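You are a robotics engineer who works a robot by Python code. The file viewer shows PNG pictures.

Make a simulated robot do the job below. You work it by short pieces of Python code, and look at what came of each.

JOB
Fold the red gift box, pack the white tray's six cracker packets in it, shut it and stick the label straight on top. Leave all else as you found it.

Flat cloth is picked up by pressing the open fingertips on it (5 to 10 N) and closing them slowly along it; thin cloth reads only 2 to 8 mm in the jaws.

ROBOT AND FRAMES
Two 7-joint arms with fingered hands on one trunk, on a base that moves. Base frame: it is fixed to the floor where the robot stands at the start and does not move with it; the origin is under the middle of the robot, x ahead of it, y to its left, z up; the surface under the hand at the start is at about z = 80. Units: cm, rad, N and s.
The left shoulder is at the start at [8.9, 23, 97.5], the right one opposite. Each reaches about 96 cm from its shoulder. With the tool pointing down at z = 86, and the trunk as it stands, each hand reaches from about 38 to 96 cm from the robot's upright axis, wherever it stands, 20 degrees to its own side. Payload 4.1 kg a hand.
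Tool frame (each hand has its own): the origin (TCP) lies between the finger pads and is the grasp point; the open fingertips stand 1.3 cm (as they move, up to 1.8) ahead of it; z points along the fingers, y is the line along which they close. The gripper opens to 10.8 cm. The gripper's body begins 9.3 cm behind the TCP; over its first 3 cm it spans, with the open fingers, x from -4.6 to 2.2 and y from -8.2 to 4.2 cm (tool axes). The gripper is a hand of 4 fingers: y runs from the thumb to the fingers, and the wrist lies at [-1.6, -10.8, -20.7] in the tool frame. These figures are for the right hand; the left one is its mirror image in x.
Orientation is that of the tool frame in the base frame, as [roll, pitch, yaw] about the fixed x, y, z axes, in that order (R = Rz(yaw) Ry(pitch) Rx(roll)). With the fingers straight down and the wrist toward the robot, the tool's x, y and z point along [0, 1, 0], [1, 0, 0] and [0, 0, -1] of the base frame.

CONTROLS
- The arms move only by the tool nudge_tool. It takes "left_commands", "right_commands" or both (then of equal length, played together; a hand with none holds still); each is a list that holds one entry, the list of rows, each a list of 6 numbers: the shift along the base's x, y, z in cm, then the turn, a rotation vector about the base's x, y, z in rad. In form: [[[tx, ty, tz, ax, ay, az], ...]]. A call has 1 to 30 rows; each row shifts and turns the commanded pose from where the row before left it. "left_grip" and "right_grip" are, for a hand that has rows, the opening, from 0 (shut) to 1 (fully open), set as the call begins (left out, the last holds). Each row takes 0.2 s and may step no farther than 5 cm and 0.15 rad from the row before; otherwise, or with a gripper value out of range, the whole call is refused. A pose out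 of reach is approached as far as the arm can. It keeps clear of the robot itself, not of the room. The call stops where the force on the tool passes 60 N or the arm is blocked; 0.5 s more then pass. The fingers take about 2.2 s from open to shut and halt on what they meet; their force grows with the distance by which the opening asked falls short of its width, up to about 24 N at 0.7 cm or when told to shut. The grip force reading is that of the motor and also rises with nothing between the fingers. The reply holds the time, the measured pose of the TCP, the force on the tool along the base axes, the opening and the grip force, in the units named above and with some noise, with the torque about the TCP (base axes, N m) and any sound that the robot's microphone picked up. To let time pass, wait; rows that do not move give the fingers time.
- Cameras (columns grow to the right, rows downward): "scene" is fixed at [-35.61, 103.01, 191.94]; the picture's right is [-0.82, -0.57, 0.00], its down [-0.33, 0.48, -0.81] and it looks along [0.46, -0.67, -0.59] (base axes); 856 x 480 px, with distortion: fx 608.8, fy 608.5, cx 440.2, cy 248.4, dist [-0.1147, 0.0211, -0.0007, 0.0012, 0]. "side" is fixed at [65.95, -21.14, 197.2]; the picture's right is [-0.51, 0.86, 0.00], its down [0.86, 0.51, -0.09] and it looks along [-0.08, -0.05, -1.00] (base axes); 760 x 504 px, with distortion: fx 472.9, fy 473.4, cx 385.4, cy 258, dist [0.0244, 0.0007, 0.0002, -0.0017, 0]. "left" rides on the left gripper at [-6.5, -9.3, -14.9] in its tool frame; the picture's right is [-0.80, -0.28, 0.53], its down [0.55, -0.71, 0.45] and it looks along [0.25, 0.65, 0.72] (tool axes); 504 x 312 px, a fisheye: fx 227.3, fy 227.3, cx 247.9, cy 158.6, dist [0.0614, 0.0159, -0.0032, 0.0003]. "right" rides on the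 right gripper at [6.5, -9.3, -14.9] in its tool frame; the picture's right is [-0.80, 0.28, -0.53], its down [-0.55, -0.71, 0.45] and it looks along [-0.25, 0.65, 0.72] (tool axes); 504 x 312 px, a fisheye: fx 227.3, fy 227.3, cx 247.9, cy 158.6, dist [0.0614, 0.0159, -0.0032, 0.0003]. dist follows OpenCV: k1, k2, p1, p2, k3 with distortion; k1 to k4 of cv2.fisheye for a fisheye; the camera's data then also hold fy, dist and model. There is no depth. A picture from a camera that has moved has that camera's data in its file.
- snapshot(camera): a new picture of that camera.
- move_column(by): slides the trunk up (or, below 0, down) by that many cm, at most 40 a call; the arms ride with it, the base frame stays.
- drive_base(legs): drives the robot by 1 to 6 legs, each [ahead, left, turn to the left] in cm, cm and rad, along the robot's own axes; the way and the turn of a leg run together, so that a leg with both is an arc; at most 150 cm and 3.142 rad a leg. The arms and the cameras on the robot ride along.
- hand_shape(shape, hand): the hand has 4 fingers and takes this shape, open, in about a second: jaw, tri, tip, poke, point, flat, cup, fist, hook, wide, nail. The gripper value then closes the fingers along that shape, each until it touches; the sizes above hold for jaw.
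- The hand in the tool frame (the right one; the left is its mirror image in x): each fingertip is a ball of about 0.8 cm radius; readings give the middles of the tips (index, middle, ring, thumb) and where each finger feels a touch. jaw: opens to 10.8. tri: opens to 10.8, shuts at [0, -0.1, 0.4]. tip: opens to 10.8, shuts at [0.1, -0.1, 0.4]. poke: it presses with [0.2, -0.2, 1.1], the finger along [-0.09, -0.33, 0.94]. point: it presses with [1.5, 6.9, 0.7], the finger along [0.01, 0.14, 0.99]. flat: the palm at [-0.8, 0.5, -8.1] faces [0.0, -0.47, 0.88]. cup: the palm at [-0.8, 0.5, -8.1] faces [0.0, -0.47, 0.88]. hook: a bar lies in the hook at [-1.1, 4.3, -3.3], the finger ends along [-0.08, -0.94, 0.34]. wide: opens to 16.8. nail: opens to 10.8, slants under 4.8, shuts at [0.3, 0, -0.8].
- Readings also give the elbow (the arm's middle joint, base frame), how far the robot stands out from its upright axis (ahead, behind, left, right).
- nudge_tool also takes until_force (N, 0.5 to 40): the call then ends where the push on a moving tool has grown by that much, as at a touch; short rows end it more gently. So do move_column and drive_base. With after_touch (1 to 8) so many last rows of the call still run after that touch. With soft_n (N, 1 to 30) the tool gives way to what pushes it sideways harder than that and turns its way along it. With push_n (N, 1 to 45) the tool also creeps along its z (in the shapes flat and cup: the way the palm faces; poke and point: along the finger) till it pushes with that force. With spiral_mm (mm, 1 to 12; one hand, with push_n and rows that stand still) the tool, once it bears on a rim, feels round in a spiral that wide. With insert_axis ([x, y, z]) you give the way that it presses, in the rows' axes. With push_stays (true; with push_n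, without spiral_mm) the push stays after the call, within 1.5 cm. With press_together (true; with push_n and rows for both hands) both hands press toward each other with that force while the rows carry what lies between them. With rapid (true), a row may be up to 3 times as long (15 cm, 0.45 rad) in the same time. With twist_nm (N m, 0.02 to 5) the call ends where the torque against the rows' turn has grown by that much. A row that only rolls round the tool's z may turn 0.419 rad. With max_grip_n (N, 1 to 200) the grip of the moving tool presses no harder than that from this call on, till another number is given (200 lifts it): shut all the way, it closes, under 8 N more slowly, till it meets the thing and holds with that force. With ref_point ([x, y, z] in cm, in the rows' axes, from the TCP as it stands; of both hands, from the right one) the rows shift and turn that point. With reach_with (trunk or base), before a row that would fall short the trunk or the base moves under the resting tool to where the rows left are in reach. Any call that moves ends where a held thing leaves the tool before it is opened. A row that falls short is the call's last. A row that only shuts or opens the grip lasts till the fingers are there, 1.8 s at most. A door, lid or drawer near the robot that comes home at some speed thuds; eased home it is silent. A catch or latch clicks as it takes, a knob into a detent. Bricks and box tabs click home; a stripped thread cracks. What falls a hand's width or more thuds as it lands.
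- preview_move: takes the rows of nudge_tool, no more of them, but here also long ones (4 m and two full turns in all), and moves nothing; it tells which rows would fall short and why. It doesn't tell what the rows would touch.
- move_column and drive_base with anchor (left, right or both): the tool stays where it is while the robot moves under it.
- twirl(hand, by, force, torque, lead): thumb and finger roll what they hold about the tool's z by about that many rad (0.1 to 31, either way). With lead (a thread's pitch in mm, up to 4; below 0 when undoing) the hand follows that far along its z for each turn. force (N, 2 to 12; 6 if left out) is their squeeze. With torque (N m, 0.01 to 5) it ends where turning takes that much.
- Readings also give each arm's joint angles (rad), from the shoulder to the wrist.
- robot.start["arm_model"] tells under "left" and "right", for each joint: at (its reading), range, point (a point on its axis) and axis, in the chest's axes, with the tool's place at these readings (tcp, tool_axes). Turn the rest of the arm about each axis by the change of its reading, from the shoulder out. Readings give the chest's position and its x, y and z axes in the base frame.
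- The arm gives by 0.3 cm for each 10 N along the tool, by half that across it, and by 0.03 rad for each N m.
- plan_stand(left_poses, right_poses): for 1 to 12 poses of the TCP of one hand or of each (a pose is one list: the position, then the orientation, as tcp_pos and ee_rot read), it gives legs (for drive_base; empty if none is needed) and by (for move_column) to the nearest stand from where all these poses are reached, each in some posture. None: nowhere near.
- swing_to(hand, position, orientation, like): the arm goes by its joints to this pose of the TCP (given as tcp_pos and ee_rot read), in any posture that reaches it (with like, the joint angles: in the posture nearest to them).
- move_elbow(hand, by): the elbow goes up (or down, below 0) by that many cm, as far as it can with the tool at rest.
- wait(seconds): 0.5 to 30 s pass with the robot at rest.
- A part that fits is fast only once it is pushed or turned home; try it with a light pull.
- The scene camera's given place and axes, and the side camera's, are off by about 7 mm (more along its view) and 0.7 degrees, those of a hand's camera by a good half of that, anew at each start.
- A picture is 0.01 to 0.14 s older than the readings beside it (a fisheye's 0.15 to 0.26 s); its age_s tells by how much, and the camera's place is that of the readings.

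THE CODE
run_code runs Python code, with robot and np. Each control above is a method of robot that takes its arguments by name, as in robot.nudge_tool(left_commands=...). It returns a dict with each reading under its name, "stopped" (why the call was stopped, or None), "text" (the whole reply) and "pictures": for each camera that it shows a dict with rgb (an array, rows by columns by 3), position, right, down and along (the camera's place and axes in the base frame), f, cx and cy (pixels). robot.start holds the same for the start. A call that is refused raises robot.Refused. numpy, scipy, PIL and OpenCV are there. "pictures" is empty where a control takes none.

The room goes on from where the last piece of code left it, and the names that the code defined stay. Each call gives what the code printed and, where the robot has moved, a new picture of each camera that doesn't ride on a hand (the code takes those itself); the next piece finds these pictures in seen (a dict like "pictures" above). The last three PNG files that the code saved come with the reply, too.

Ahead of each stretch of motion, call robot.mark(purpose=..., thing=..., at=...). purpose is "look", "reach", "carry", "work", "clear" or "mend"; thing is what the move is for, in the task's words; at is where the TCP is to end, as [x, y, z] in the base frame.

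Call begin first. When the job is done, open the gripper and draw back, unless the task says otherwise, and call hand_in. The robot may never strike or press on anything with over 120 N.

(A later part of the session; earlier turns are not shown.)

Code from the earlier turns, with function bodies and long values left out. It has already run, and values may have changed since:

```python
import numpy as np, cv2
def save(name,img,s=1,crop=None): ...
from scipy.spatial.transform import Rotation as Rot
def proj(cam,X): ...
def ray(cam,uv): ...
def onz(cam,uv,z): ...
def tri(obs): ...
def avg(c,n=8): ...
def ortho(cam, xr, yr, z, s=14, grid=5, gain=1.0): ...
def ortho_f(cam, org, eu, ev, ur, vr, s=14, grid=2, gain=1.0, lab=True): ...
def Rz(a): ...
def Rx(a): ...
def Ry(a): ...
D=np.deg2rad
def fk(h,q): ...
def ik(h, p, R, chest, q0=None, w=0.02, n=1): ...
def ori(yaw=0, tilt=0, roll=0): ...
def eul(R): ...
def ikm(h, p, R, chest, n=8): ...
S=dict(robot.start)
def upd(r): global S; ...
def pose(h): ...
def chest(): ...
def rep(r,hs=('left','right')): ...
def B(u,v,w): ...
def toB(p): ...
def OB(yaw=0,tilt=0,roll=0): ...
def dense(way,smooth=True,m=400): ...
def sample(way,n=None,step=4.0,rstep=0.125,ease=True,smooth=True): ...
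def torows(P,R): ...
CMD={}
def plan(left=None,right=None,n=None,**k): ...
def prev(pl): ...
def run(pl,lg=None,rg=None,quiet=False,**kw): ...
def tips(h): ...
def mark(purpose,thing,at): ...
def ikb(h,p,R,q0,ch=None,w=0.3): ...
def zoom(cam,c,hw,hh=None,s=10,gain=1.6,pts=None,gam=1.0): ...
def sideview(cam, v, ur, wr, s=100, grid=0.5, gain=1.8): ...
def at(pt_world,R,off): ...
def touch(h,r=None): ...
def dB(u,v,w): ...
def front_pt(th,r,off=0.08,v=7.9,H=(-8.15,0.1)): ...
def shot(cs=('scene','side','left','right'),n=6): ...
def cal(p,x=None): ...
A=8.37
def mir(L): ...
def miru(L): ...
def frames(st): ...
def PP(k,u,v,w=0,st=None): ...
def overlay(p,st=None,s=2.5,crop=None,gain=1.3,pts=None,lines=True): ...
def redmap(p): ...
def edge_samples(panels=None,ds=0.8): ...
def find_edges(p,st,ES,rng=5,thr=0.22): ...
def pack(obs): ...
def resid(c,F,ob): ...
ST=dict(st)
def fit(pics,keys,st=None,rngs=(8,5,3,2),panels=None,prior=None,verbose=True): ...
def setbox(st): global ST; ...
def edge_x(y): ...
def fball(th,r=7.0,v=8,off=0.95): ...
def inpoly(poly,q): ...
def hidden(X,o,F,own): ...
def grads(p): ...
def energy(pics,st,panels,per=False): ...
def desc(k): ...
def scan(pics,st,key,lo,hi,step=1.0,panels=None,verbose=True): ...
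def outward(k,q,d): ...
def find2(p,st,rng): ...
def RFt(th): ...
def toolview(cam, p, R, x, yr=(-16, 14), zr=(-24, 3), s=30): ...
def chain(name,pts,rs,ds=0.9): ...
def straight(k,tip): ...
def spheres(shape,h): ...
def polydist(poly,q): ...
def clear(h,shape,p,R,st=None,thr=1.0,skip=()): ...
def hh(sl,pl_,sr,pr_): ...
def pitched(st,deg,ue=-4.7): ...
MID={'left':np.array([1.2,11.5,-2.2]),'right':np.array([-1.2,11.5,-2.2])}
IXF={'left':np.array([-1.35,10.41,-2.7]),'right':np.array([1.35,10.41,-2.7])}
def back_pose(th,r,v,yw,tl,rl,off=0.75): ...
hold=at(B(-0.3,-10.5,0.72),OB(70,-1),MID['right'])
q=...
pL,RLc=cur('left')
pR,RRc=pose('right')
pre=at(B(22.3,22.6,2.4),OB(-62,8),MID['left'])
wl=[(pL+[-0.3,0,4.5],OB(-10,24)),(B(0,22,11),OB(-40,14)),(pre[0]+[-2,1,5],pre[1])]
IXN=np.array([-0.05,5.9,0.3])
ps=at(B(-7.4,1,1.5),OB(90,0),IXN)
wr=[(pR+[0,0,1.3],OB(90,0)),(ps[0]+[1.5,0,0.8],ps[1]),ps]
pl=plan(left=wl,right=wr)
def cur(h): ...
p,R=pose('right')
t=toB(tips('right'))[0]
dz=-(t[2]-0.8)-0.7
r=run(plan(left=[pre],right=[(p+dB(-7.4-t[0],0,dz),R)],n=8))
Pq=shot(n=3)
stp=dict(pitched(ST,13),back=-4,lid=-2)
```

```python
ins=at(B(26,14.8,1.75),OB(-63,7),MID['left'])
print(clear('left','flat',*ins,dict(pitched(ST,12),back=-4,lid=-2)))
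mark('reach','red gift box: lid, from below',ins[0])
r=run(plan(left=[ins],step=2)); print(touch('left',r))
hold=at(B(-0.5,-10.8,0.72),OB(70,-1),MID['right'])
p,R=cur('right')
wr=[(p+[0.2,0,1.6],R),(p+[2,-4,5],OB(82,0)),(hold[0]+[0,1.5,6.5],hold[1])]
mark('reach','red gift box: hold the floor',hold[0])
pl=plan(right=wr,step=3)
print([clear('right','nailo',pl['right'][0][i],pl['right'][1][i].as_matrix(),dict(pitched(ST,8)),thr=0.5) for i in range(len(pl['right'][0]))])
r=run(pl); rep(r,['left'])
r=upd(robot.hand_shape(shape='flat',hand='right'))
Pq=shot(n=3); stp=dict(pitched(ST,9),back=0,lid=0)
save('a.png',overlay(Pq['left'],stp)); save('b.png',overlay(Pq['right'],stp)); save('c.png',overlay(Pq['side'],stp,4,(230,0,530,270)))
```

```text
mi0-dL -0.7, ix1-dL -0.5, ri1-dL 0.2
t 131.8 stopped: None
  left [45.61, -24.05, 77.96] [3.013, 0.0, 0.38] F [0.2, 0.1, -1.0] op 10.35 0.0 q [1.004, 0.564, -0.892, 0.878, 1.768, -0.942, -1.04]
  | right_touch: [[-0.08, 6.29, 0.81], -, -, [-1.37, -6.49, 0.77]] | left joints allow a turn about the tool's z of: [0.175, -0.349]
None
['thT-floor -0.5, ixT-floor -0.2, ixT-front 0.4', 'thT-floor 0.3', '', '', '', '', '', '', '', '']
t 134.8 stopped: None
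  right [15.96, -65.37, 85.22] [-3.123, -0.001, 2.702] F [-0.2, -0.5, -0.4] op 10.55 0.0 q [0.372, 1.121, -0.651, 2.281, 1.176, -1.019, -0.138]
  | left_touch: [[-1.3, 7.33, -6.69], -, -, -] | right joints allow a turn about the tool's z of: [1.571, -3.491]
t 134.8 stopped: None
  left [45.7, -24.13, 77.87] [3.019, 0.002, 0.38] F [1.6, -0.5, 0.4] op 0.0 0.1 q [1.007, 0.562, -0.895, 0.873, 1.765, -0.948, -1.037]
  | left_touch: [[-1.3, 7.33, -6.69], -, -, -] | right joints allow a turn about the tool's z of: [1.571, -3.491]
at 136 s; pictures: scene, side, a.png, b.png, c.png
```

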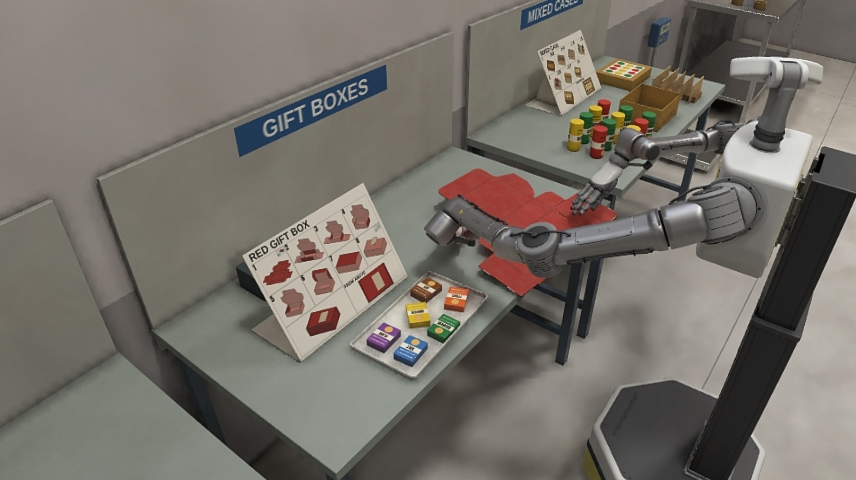

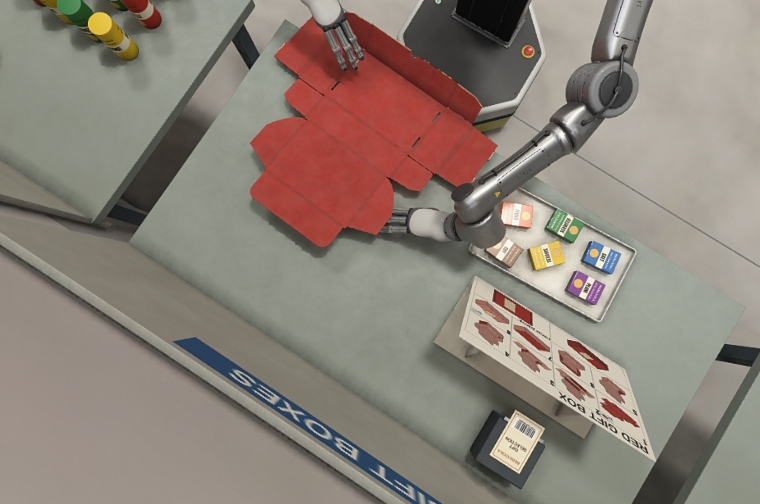

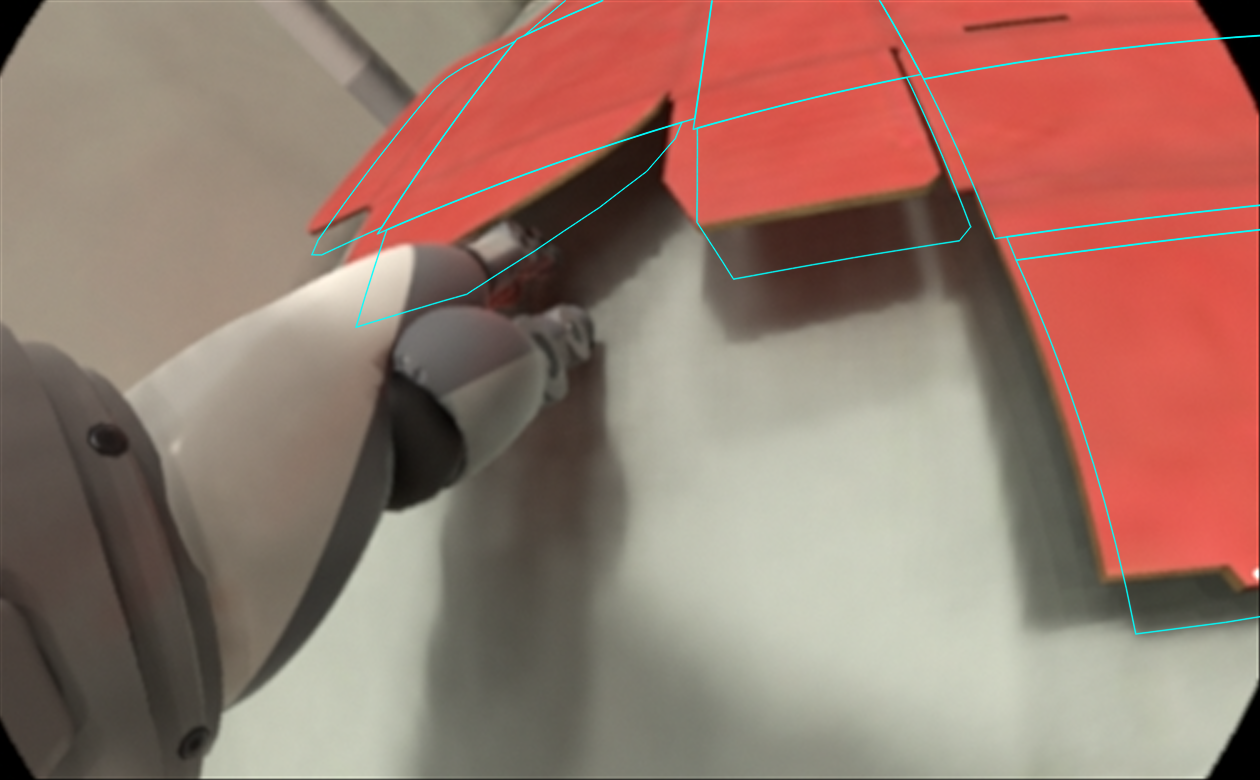

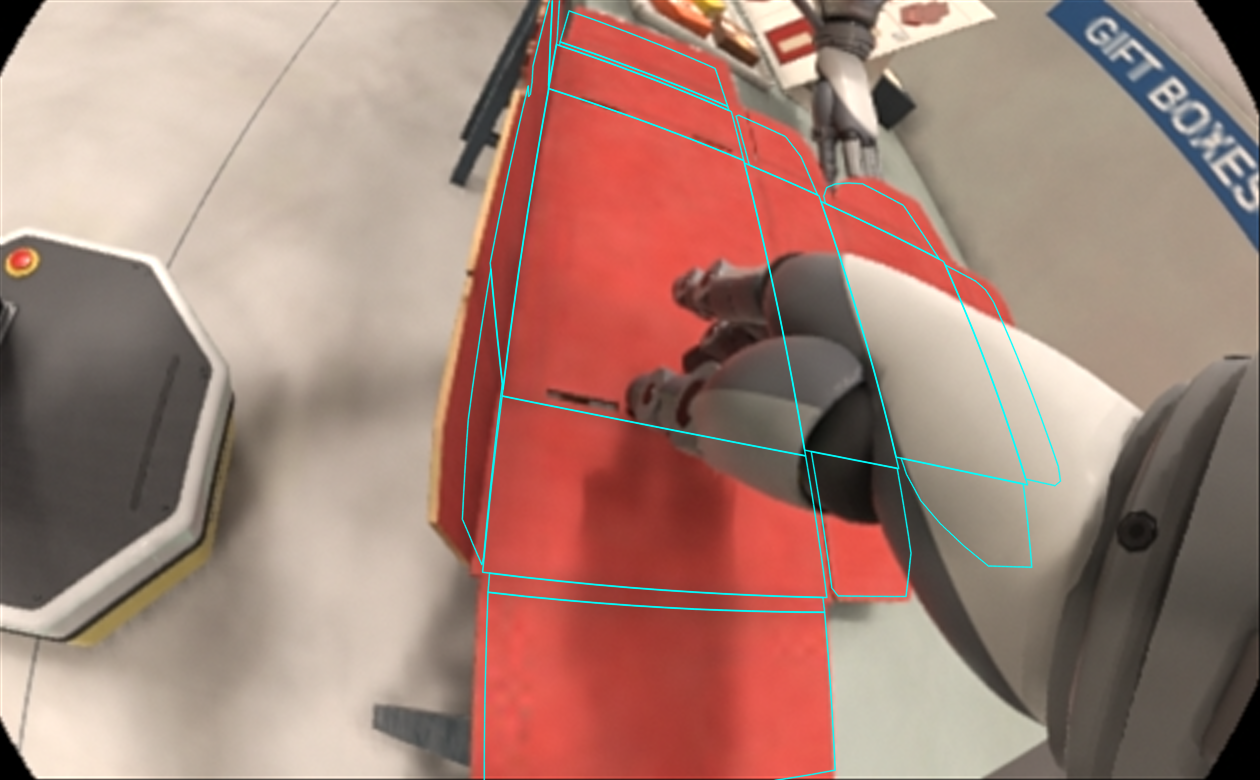

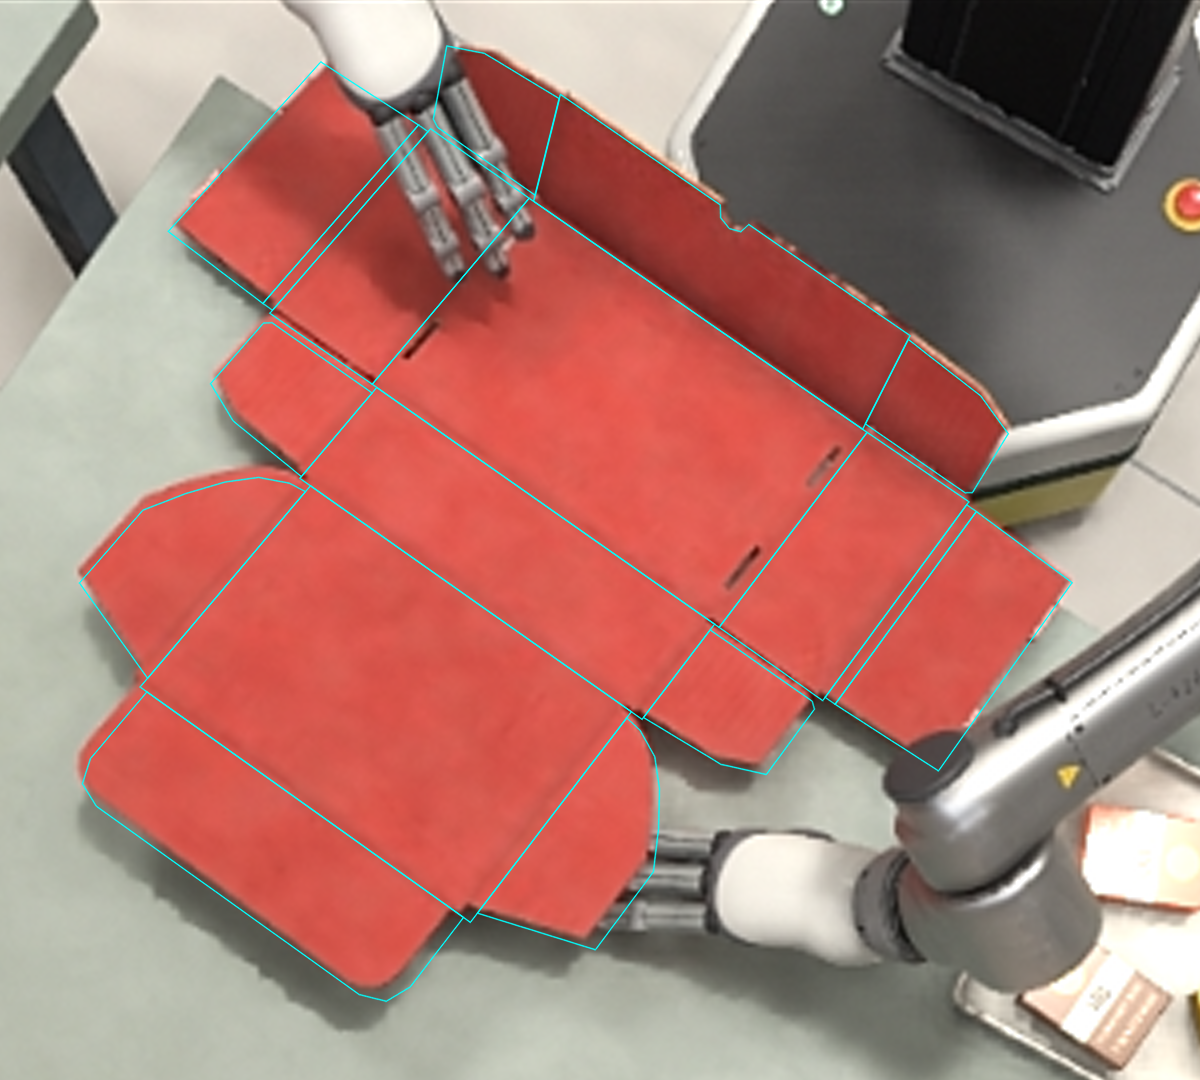

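```python
mark('work','red gift box: hold the floor',hold[0])
r=run(plan(right=[(hold[0]+[0,0,2.2],hold[1])],step=2),quiet=True)
r=run(plan(right=[(hold[0]+[0,0,-0.2],hold[1])],step=0.45,ease=False),until_force=20); print(touch('right',r))
try:
    r=upd(robot.nudge_tool(right_commands=[[[0]*6]*4],push_n=20,push_stays=True,insert_axis=[0,0,-1])); CMD.pop('right',None); rep(r); print(touch('right',r),touch('left',r),r['right_fingertips'])
except robot.Refused as e: print('refused',e)
Pq=shot(n=3); st=fit(list(Pq.values()),['x','y','yaw'],ST,panels=['iL','iR','oL','oR'],rngs=(5,3,2))
st=dict(st,back=15,lid=5,dL=5)
save('a.png',overlay(Pq['left'],st)); save('b.png',overlay(Pq['right'],st)); save('c.png',overlay(Pq['side'],st,4,(230,0,530,270)))
```

```text
t 138.8 stopped: None
  right [15.96, -66.85, 78.78] [3.139, 0.004, 2.702] F [-0.8, -1.5, 6.2] op 10.35 0.1 q [0.284, 1.068, -0.682, 2.168, 1.131, -0.923, -0.271]
  | left_touch: [-, [0.7, 7.75, -6.68], -, -] | right_touch: [-, [-1.1, 11.78, -1.84], -, -] | right joints allow a turn about the tool's z of: [2.443, -4.014]
[None, [-0.48, -10.54, 0.65], None, None]
t 140.1 stopped: None
  left [45.54, -24.12, 77.81] [3.021, 0.002, 0.381] F [0.8, 1.4, -2.2] op 10.37 0.1 q [1.009, 0.56, -0.895, 0.867, 1.765, -0.949, -1.035]
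  right [16.19, -66.75, 78.14] [3.111, 0.009, 2.702] F [-1.6, -4.5, 14.2] op 10.35 0.0 q [0.267, 1.059, -0.681, 2.152, 1.133, -0.887, -0.3]
  | left_mean force: [0.33, 0.67, -1.58] | left_touch: [[-1.38, 8.15, -6.05], -, -, -] | right_mean force: [-1.75, -3.13, 10.4] | right_still pressing with: 20 | right_touch: [[1.34, 10.31, -1.93], [-1.19, 11.72, -1.98], [-3.44, 10.59, -2.03], [1.84, 5.46, -1.92]] | right joints allow a turn about the tool's z of: [2.618, -4.014]
[[-3.09, -11.01, 0.37], [-0.23, -10.56, 0.49], [1.5, -12.39, 0.52], [-5.22, -15.4, 0.21]] [[22.21, 16.8, 4.8], None, None, None] [[1.33, 10.35, -2.63], [-1.19, 11.7, -2.45], [-3.44, 10.62, -2.57], [1.38, 5.42, -3.13]]
[24, 41, 0, 2] {'x': np.float64(23.92), 'y': np.float64(-46.41), 'yaw': np.float64(-7.97)} res 0.48
at 140 s; pictures: scene, side, a.png, b.png, c.png
```

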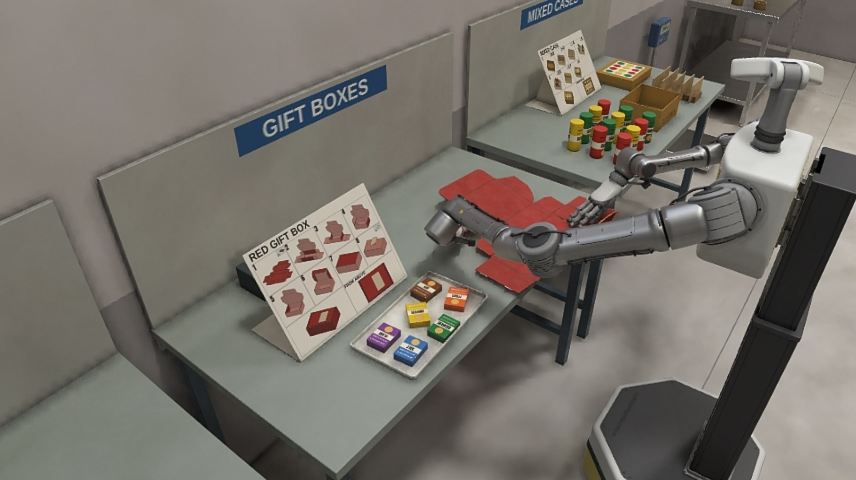

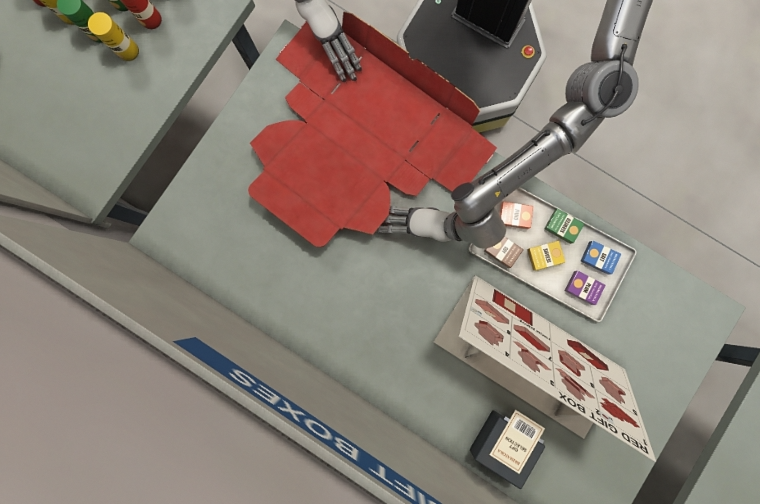

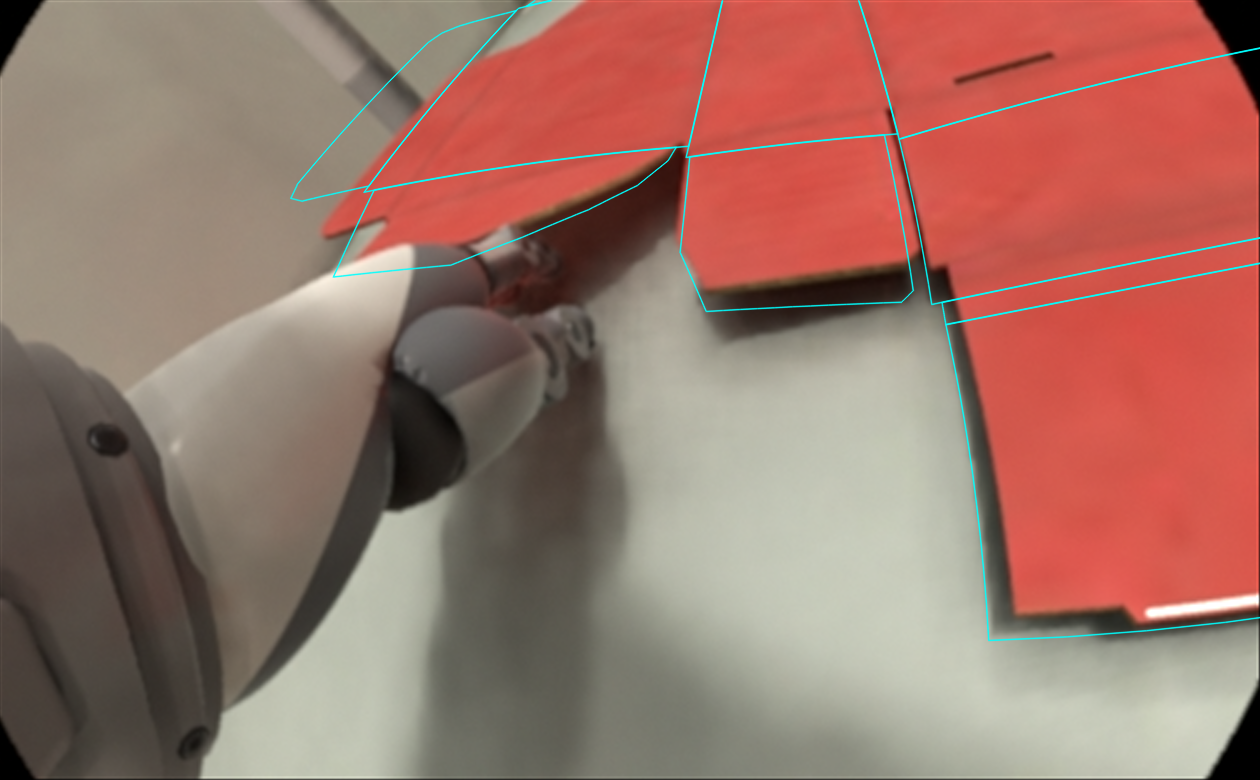

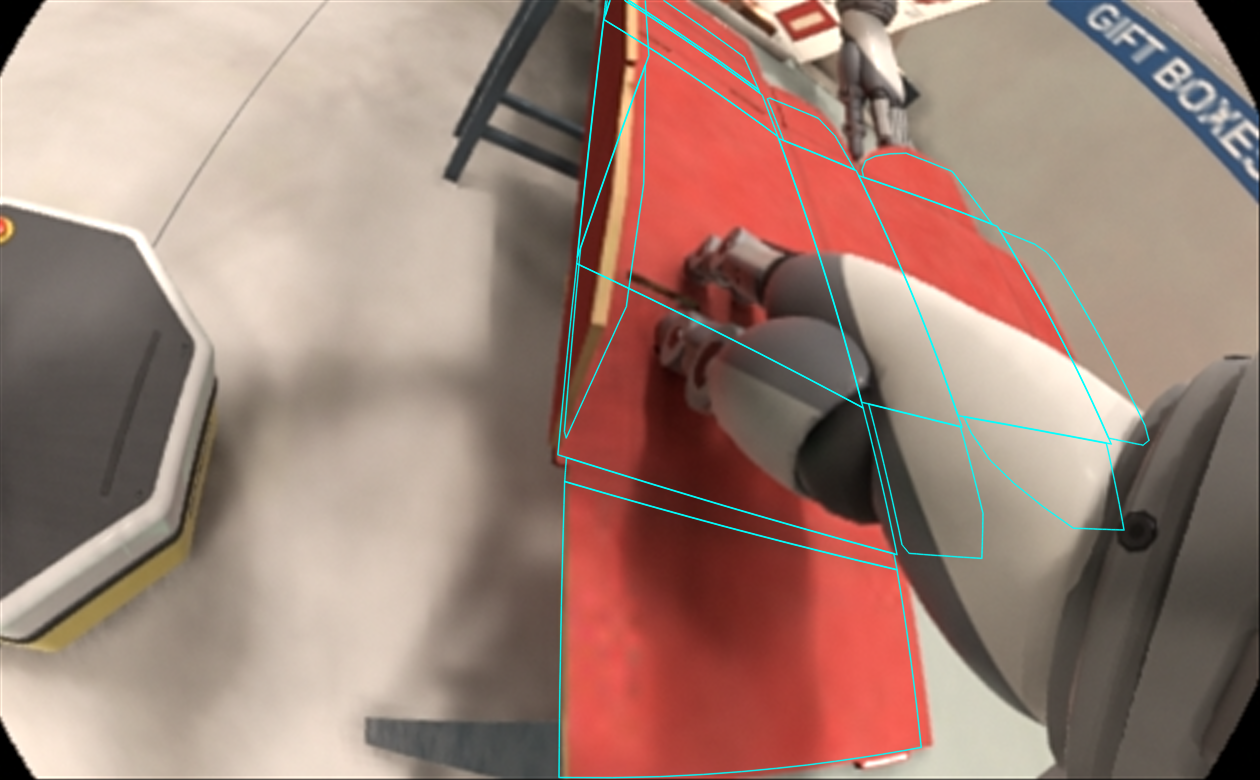

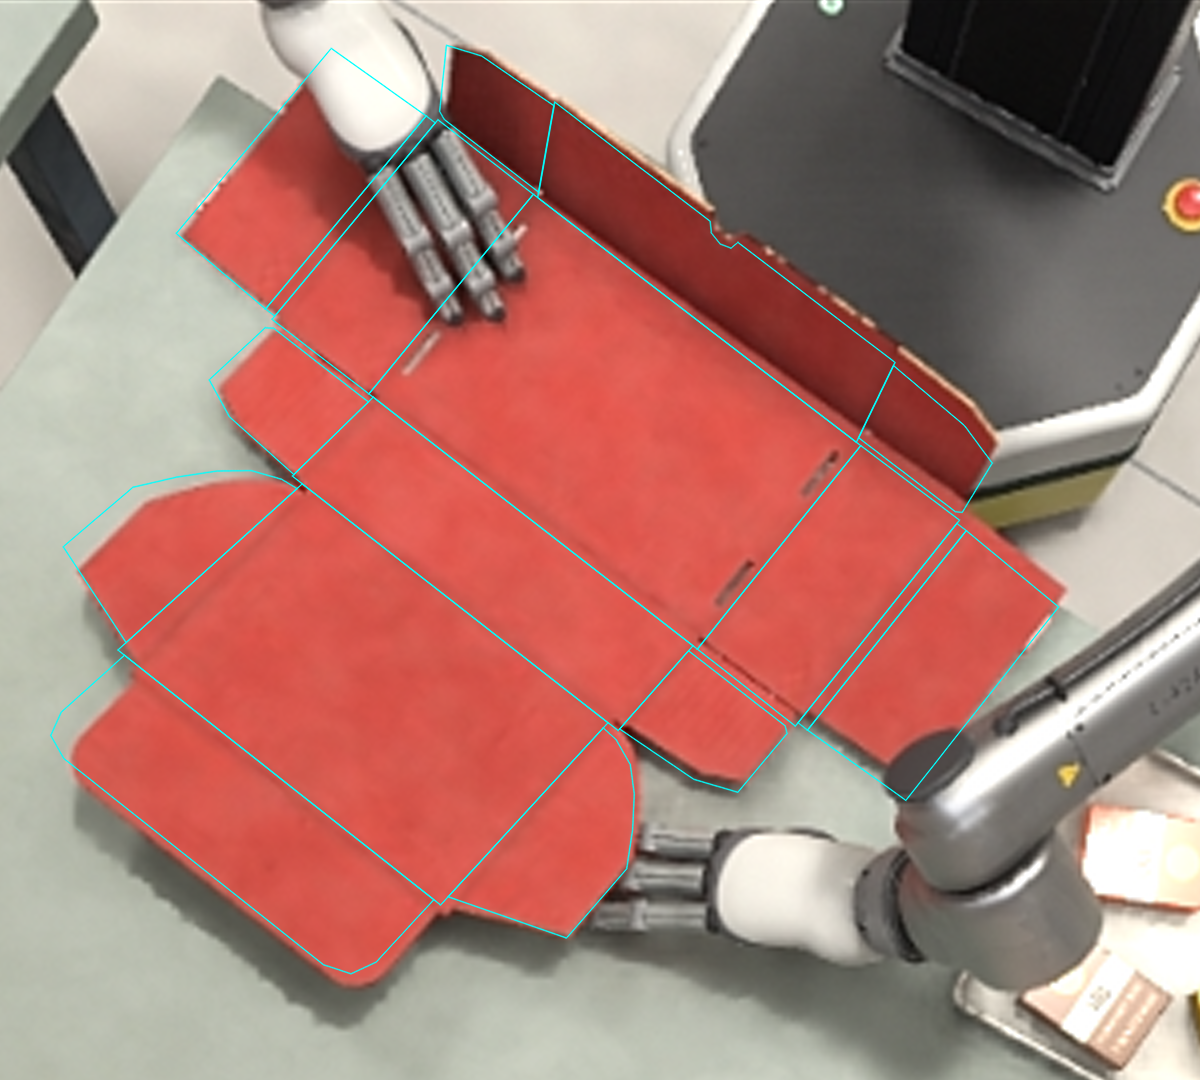

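```python
r=upd(robot.wait(seconds=0.5)); rep(r); print(touch('right',r),touch('left',r))
Pq=shot(n=4)
st=dict(ST,x=23.6,y=-46.5,yaw=-6.8,z=80.5,rx=1.5,ry=-3,back=8,lid=2,dL=5)
st=fit(list(Pq.values()),['x','y','z','yaw','rx','ry','back','lid','tuck','dL','oL','oR'],st,panels=['iL','iR','lid','tuck','dL','dR','eBL','eBR'],rngs=(10,7,5,3,2))
save('a.png',overlay(Pq['left'],st)); save('b.png',overlay(Pq['right'],st)); save('c.png',overlay(Pq['side'],st,4,(230,0,530,270)))
```

```text
t 140.7 stopped: None
  left [45.52, -24.14, 77.84] [3.021, 0.002, 0.381] F [0.8, 1.3, -2.4] op 0.01 0.2 q [1.009, 0.56, -0.895, 0.867, 1.765, -0.949, -1.035]
  right [15.92, -66.67, 77.91] [3.105, 0.01, 2.701] F [-1.7, -3.6, 16.1] op 0.01 0.0 q [0.262, 1.059, -0.679, 2.149, 1.138, -0.874, -0.309]
  | left_mean force: [0.55, 1.1, -1.98] | left_touch: [[-1.4, 8.14, -5.87], -, -, -] | right_mean force: [-1.72, -3.29, 15.24] | right_still pressing with: 20 | right_touch: [[1.22, 10.4, -2.03], [-1.19, 11.73, -1.88], [-3.58, 10.55, -1.88], [1.86, 5.64, -2.09]]
[[-3.22, -10.93, 0.31], [-0.5, -10.51, 0.23], [1.34, -12.44, 0.21], [-5.46, -15.18, 0.19]] [[22.18, 16.76, 4.65], None, None, None]
[99, 114, 33, 30] {'x': np.float64(23.65), 'y': np.float64(-46.17), 'z': np.float64(80.18), 'yaw': np.float64(-7.14), 'rx': np.float64(1.47), 'ry': np.float64(-1.9), 'back': np.float64(8.75), 'lid': np.float64(2.53), 'tuck': np.float64(-4.01), 'dL': np.float64(14.08), 'oL': np.float64(0.71), 'oR': np.float64(2.86)} res 0.35
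at 141 s; pictures: scene, side, a.png, b.png, c.png
```

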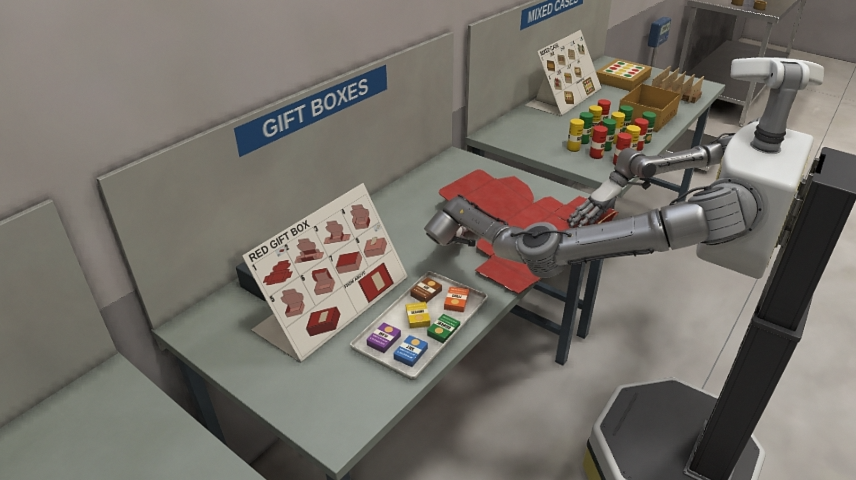

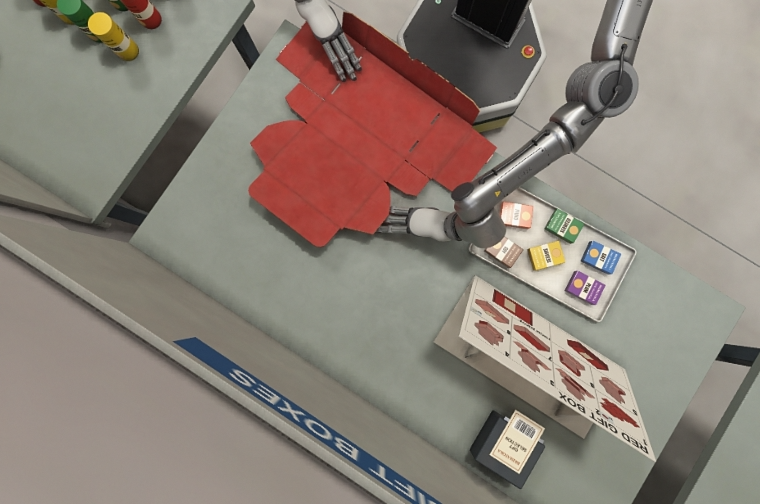

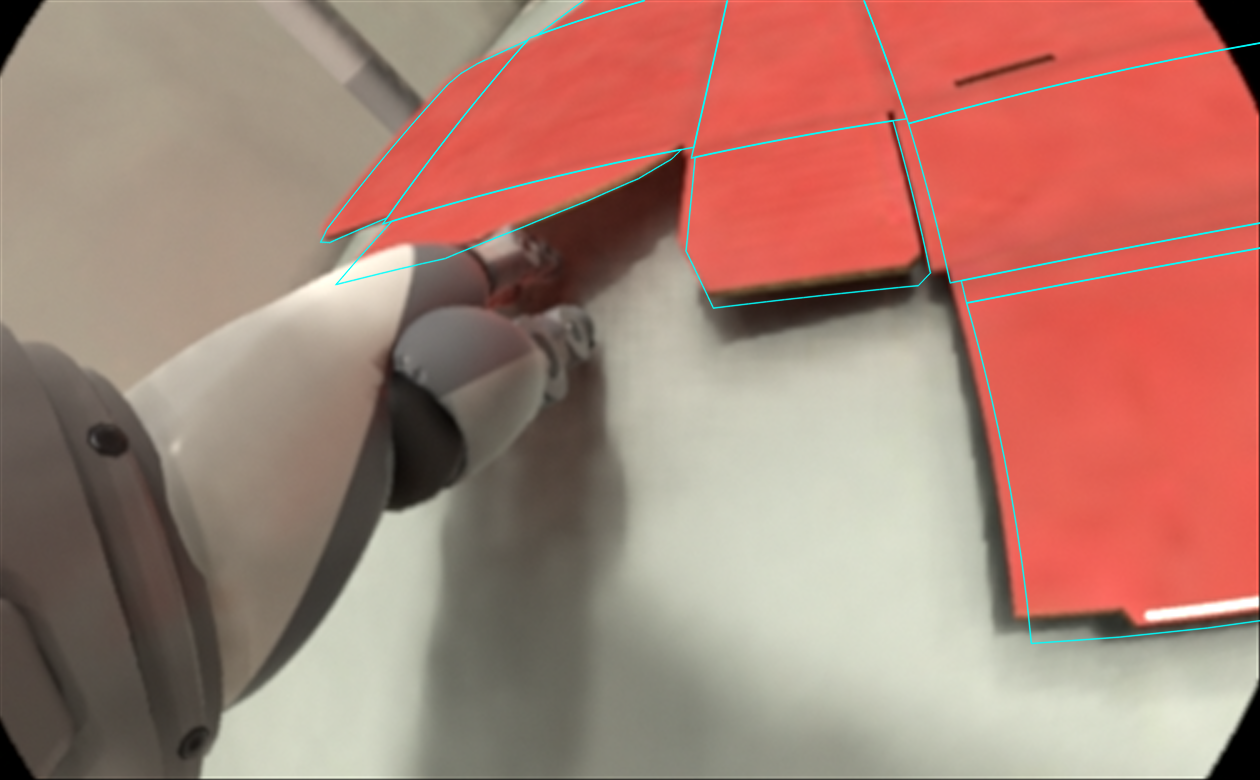

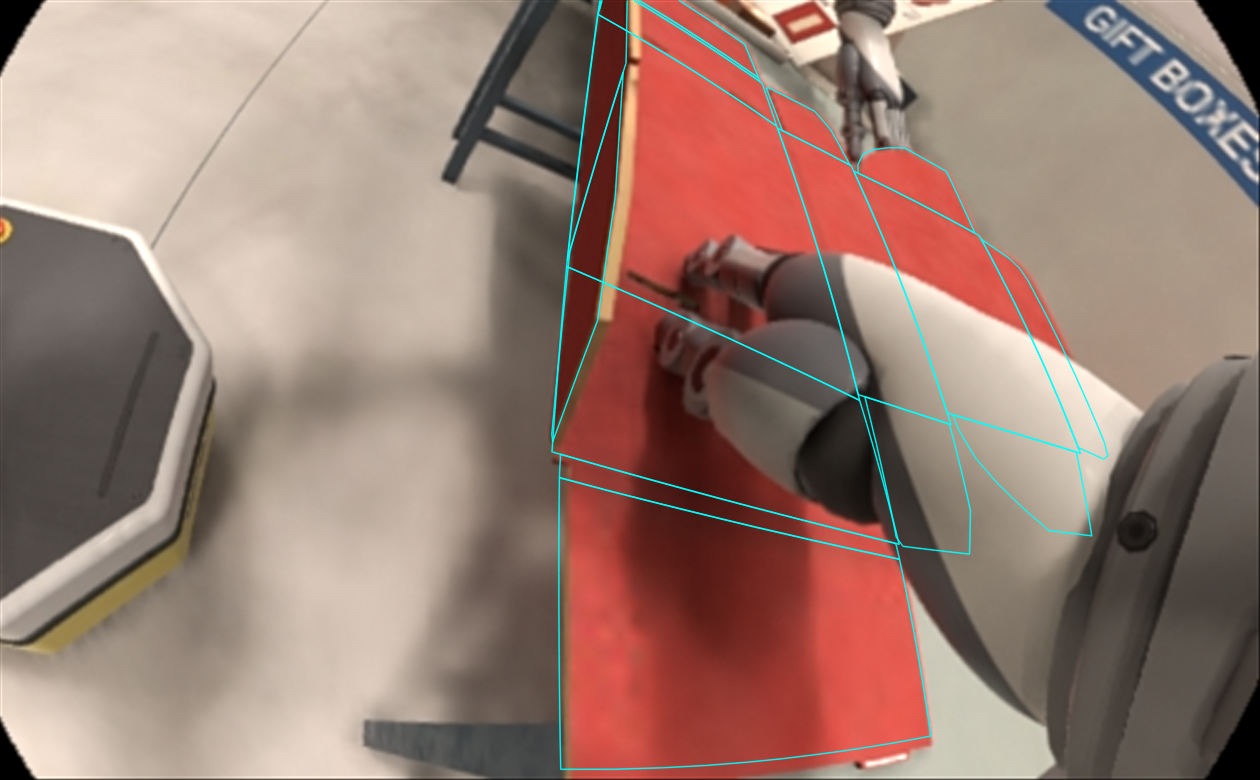

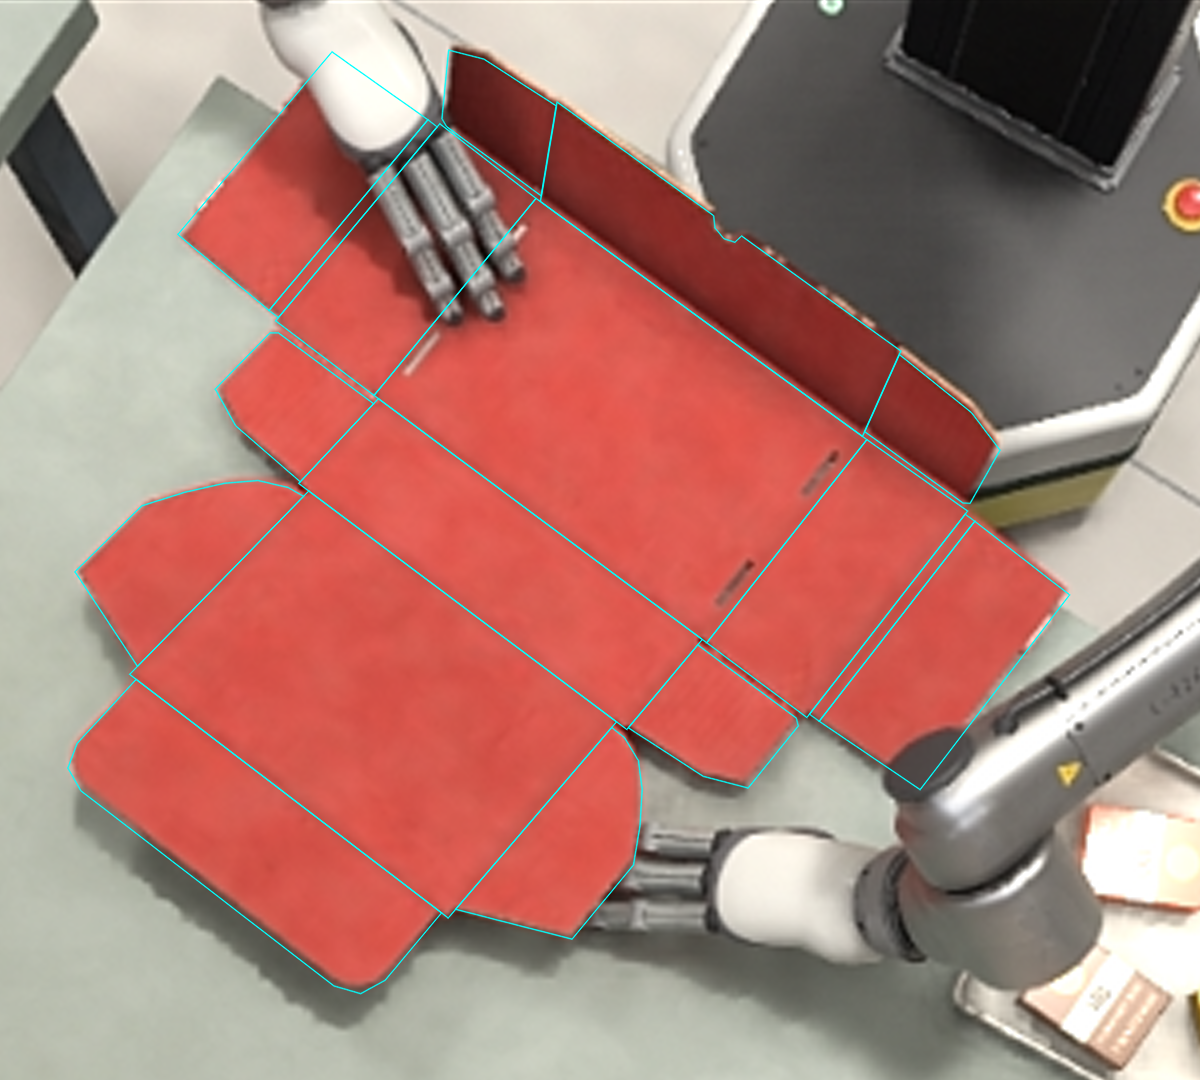

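```python
setbox(dict(st,z=80.09,rx=0,ry=0,oL=0,oR=0,tuck=0))
p,R=pose('right'); tm=np.array([-2.3,11.2,-1.9]); c=p+R@tm
pc,Rc=cur('right')
# rotation by which the measured hand has to turn, applied to the commanded pose
Rn=ori(65,-9,5); dR=Rn@R.T; print(Rot.from_matrix(dR).as_rotvec())
print((np.array(S['right_fingertips'])@Rn.T)[:,2])
mark('work','red gift box: hold the floor',c-Rn@tm)
r=run(plan(right=[(c+dR@(pc-c)+[0,0,-0.45],dR@Rc)],n=6)); print(touch('right',r),touch('left',r))
r=upd(robot.wait(seconds=0.5)); print(r['right_mean force'],r['left_mean force'])
```

```text
[-0.13412541  0.16998476  0.01172695]
[1.15728183 0.48428127 0.60271614 2.35532709]
t 142.4 stopped: None
  right [16.28, -66.68, 80.08] [-3.015, -0.077, 2.704] F [-1.1, -1.2, 20.9] op 0.01 0.0 q [0.41, 1.054, -0.724, 2.138, 1.215, -1.093, -0.202]
  | left_touch: [[-1.5, 8.11, -5.88], -, -, -] | right_touch: [-, [-1.12, 11.62, -1.94], -, -] | right joints allow a turn about the tool's z of: [1.571, -3.316]
[None, [-0.05, -10.43, 0.45], None, None] [[21.22, 17.46, 4.62], None, None, None]
[0.13, -1.62, 20.42] [0.52, 0.62, -2.44]
at 143 s; pictures: scene, side
```

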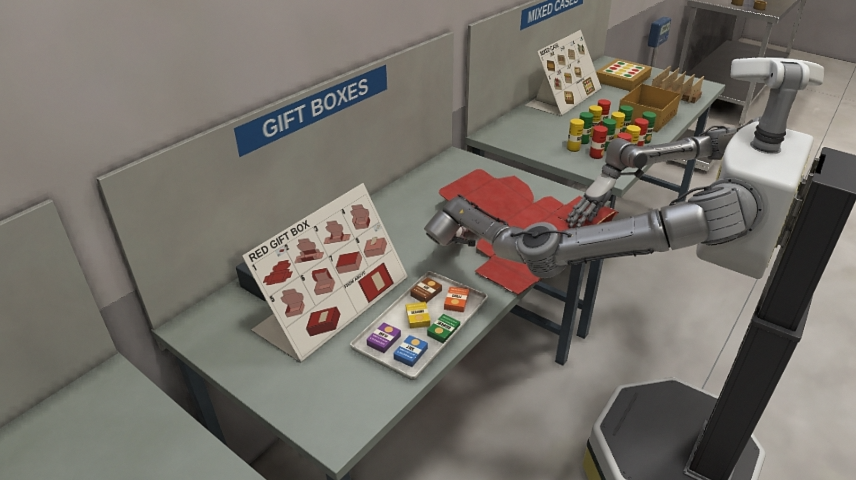

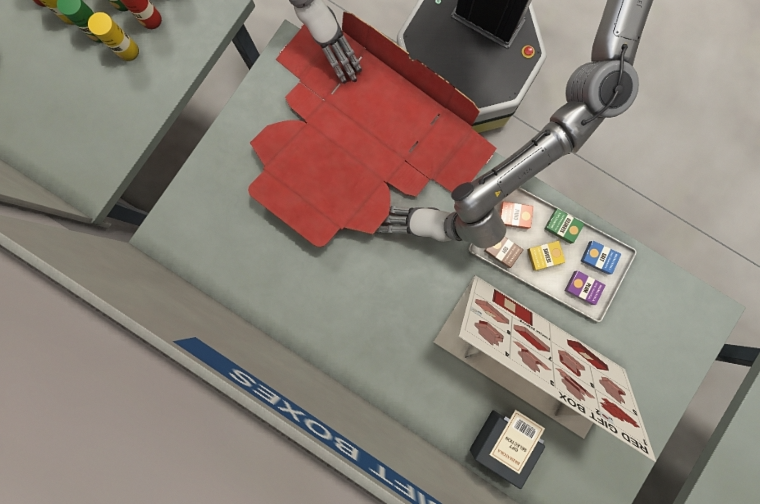

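```python
print(toB(tips('left')).round(2))
def back_pose(th,r,v,yw,tl,rl=0,off=0.7):
    t=D(th); pt=B(A+r*np.cos(t)+off*np.sin(t),v,0.1+r*np.sin(t)-off*np.cos(t)); return at(pt,OB(yw,tl,rl),IXF['left'])
ARC=[(10.5,16,14.3,-61,12),(14,17,13.2,-61,19),(19,17.3,12.6,-62,25),(26,17.3,12.3,-64,30),(35,17.3,12.3,-68,30),(47,17.3,12.6,-73,28),(60,17.3,13,-78,26),(75,17,13.3,-83,24),(90,16.5,13.6,-87,22),(105,16,14,-88,22),(118,15.5,14.3,-88,22),(128,15.5,14.5,-88,22),(139,15.5,14.5,-88,22)]
q=S['left_joint angles']
for a in ARC:
    p,R=back_pose(*a); q,e,m,pts=ikb('left',p,R,q); lam=min(a[0]*0.3,8) if a[0]<60 else 4
    nm,P_,rs=spheres('flat','left'); X=p+P_@R.T
    print(a[0],np.round(q,2),round(e,2),np.round(pts[5]),'low',round(min((X[:,2]-rs)[[i for i,n in enumerate(nm) if n[:3] in('cam','wri')]]),1),clear('left','flat',p,R,dict(ST,back=a[0]-lam*0.55,lid=lam,dL=10),0.6))
pl=plan(left=[back_pose(*a) for a in ARC],step=2); prev(pl);
```

```text
[[22.66 15.23  1.71]
 [25.38 15.36  1.23]
 [27.07 17.54  1.68]
 [20.15 19.55  1.45]]
10.5 [ 0.99  0.38 -0.47  0.63  1.51 -1.09 -1.22] 0.0 [ 43. -11.  96.] low 87.2 mi0-dL -1.0, ix1-dL -0.8, ri1-dL 0.1
14 [ 1.06  0.31 -0.31  0.39  1.56 -1.1  -1.45] 0.13 [ 43. -11.  94.] low 86.1 mi0-dL -1.0, ix1-dL -0.8, ri0-dL 0.1, ixT-lid 0.6
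19 [ 1.05  0.3  -0.19  0.37  1.57 -1.13 -1.54] 0.47 [ 43. -11.  93.] low 85.6 ix0-dL -0.9, mi0-dL -0.6, ixT-lid 0.1, ri0-dL 0.5
26 [ 1.05  0.29 -0.09  0.37  1.57 -1.19 -1.6 ] 0.59 [ 42. -10.  92.] low 85.9 ix0-dL -1.0, mi0-dL -0.2, ixT-lid -0.0
35 [ 1.07  0.31 -0.09  0.37  1.57 -1.28 -1.59] 0.37 [ 43. -10.  95.] low 88.3 ix0-dL -1.0, ixT-lid -0.0, mi0-dL 0.1
47 [ 1.02  0.39 -0.25  0.6   1.68 -1.35 -1.45] 0.01 [44. -9. 98.] low 91.8 ix0-dL -0.9, ixT-lid 0.1, mi0-dL 0.6
60 [ 0.97  0.49 -0.4   0.83  1.8  -1.37 -1.34] 0.0 [ 43.  -8. 102.] low 94.9 ix0-dL -0.5, ixT-lid 0.4
75 [ 0.93  0.6  -0.49  1.04  1.89 -1.38 -1.26] 0.0 [ 42.  -8. 104.] low 97.2 ix2-dL 0.1, thT-dL 0.5
90 [ 0.88  0.69 -0.55  1.23  1.94 -1.38 -1.22] 0.0 [ 39.  -8. 105.] low 98.2 ixT-dL 0.2, thT-dL 0.4
105 [ 0.78  0.76 -0.54  1.4   1.96 -1.34 -1.18] 0.0 [ 36.  -7. 104.] low 97.3 thT-dL 0.2, ixT-dL 0.3
118 [ 0.69  0.8  -0.53  1.52  1.95 -1.31 -1.16] 0.0 [ 32.  -6. 103.] low 95.7 thT-dL 0.1, ixT-dL 0.3
128 [ 0.63  0.83 -0.52  1.6   1.94 -1.28 -1.16] 0.0 [ 30.  -6. 101.] low 94.3 thT-dL 0.0, ixT-dL 0.3
139 [ 0.56  0.84 -0.51  1.65  1.92 -1.25 -1.17] 0.0 [ 28.  -5. 100.] low 92.3 thT-dL -0.2, ixT-dL 0.3
22 rows: left hand would fall short: row 3, 4 (row 3: the arm is stretched; short by 0.4 cm and 0.017 rad; another posture of the arm reaches the last pose; with reach_with the robot looks for a place from which the rows are in reach)
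left fingertips at the last pose, as now bent (base frame): [[22.8, -31.5, 90.7], [25.2, -33.0, 90.5], [27.6, -32.1, 90.6], [23.1, -26.8, 89.1]]
at 143 s; pictures: scene, side
```

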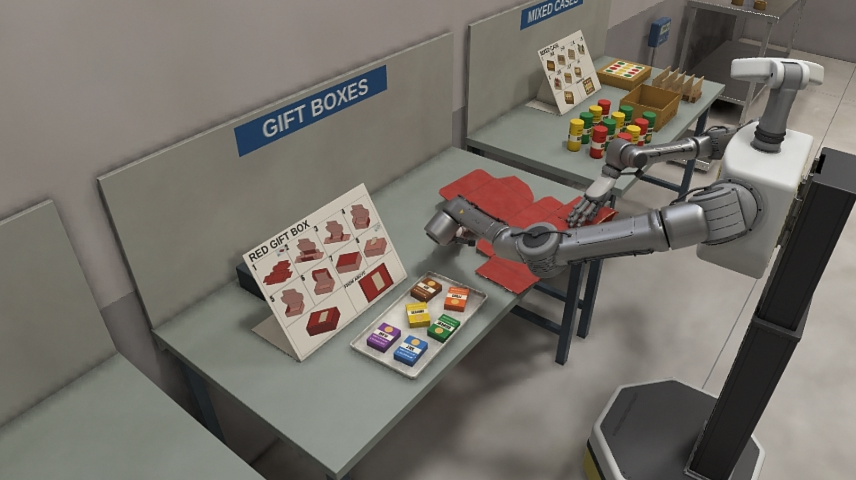

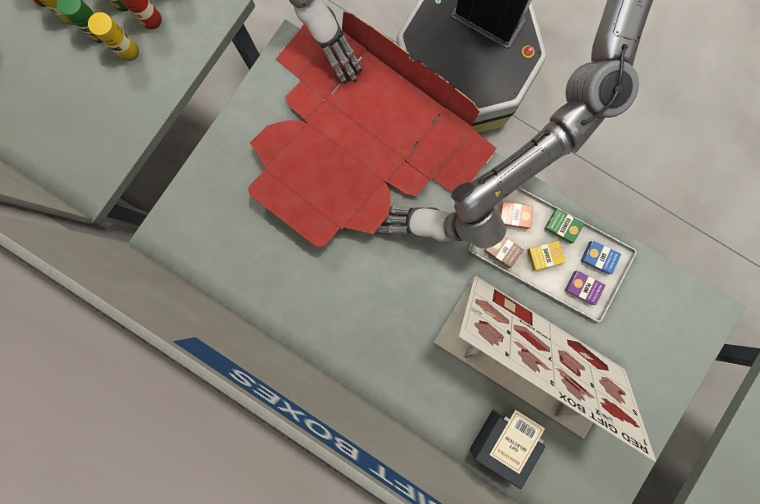

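```python
ARC=[(10.5,15,14.3,-60,12),(14,15.6,13.2,-60,18),(19,15.9,12.6,-61,24),(26,16,12.2,-63,29),(35,16.2,12.2,-68,30),(47,16.5,12.6,-74,28),(60,16.7,13,-79,26),(75,16.7,13.3,-84,24),(90,16.5,13.6,-87,22),(105,16,14,-88,22),(118,15.5,14.3,-88,22),(128,15.5,14.5,-88,22),(139,15.5,14.5,-88,22)]
way=[back_pose(*a) for a in ARC[:6]]
mark('work','red gift box: fold the back wall up',back_pose(*ARC[-1])[0])
pc,Rc=cur('right')
pl=plan(left=way,right=[(pc+[0,0,-0.3],Rc)],step=1.3,rstep=0.08); prev({'left':pl['left']})
r=run(pl); print(touch('right',r),touch('left',r))
Pq=shot(n=3)
st=fit(list(Pq.values()),['x','y','yaw'],ST,panels=['iL','iR'],rngs=(7,5,3,2)); st=dict(st,back=43,lid=6,dL=15)
for k,lo,hi in (('back',25,55),('lid',-5,30),('dL',0,60)): st=scan(list(Pq.values()),st,k,lo,hi,1.5)
save('a.png',overlay(Pq['left'],st)); save('b.png',overlay(Pq['right'],st)); save('c.png',overlay(Pq['side'],st,4,(230,0,530,270)))
```

```text
12 rows: every row is in reach
left fingertips at the last pose, as now bent (base frame): [[45.4, -36.3, 91.6], [48.0, -37.1, 91.6], [50.2, -35.7, 91.6], [44.6, -31.8, 89.5]]
t 146.9 stopped: None
  left [45.56, -28.26, 84.18] [2.656, 0.003, 0.156] F [1.3, 2.5, -2.6] op 0.01 0.1 q [1.066, 0.344, -0.126, 0.473, 1.562, -1.403, -1.534]
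  right [16.23, -66.72, 79.95] [-3.031, -0.079, 2.699] F [-1.2, -4.8, 27.0] op 0.01 0.0 q [0.4, 1.054, -0.719, 2.133, 1.216, -1.075, -0.211]
  | left_touch: [[-2.03, 9.55, -4.52], -, -, -] | right_touch: [-, [-1.22, 11.56, -1.76], -, -] | left joints allow a turn about the tool's z of: [0.0, -3.316] | right joints allow a turn about the tool's z of: [1.571, -3.316]
[None, [0.03, -10.61, 0.33], None, None] [[19.34, 13.84, 12.64], None, None, None]
[36, 49, 6, 20] {'x': np.float64(24.7), 'y': np.float64(-46.79), 'yaw': np.float64(-10.08)} res 0.39
back best 46.0 per cam {'scene': np.float64(46.0), 'side': np.float64(46.0), 'left': np.float64(44.5), 'right': np.float64(46.0)}
lid best 5.5 per cam {'scene': np.float64(5.5), 'side': np.float64(5.5), 'left': np.float64(4.0), 'right': np.float64(7.0)}
dL best 22.5 per cam {'scene': np.float64(28.5), 'side': np.float64(24.0), 'left': np.float64(22.5), 'right': np.float64(21.0)}
at 147 s; pictures: scene, side, a.png, b.png, c.png
```

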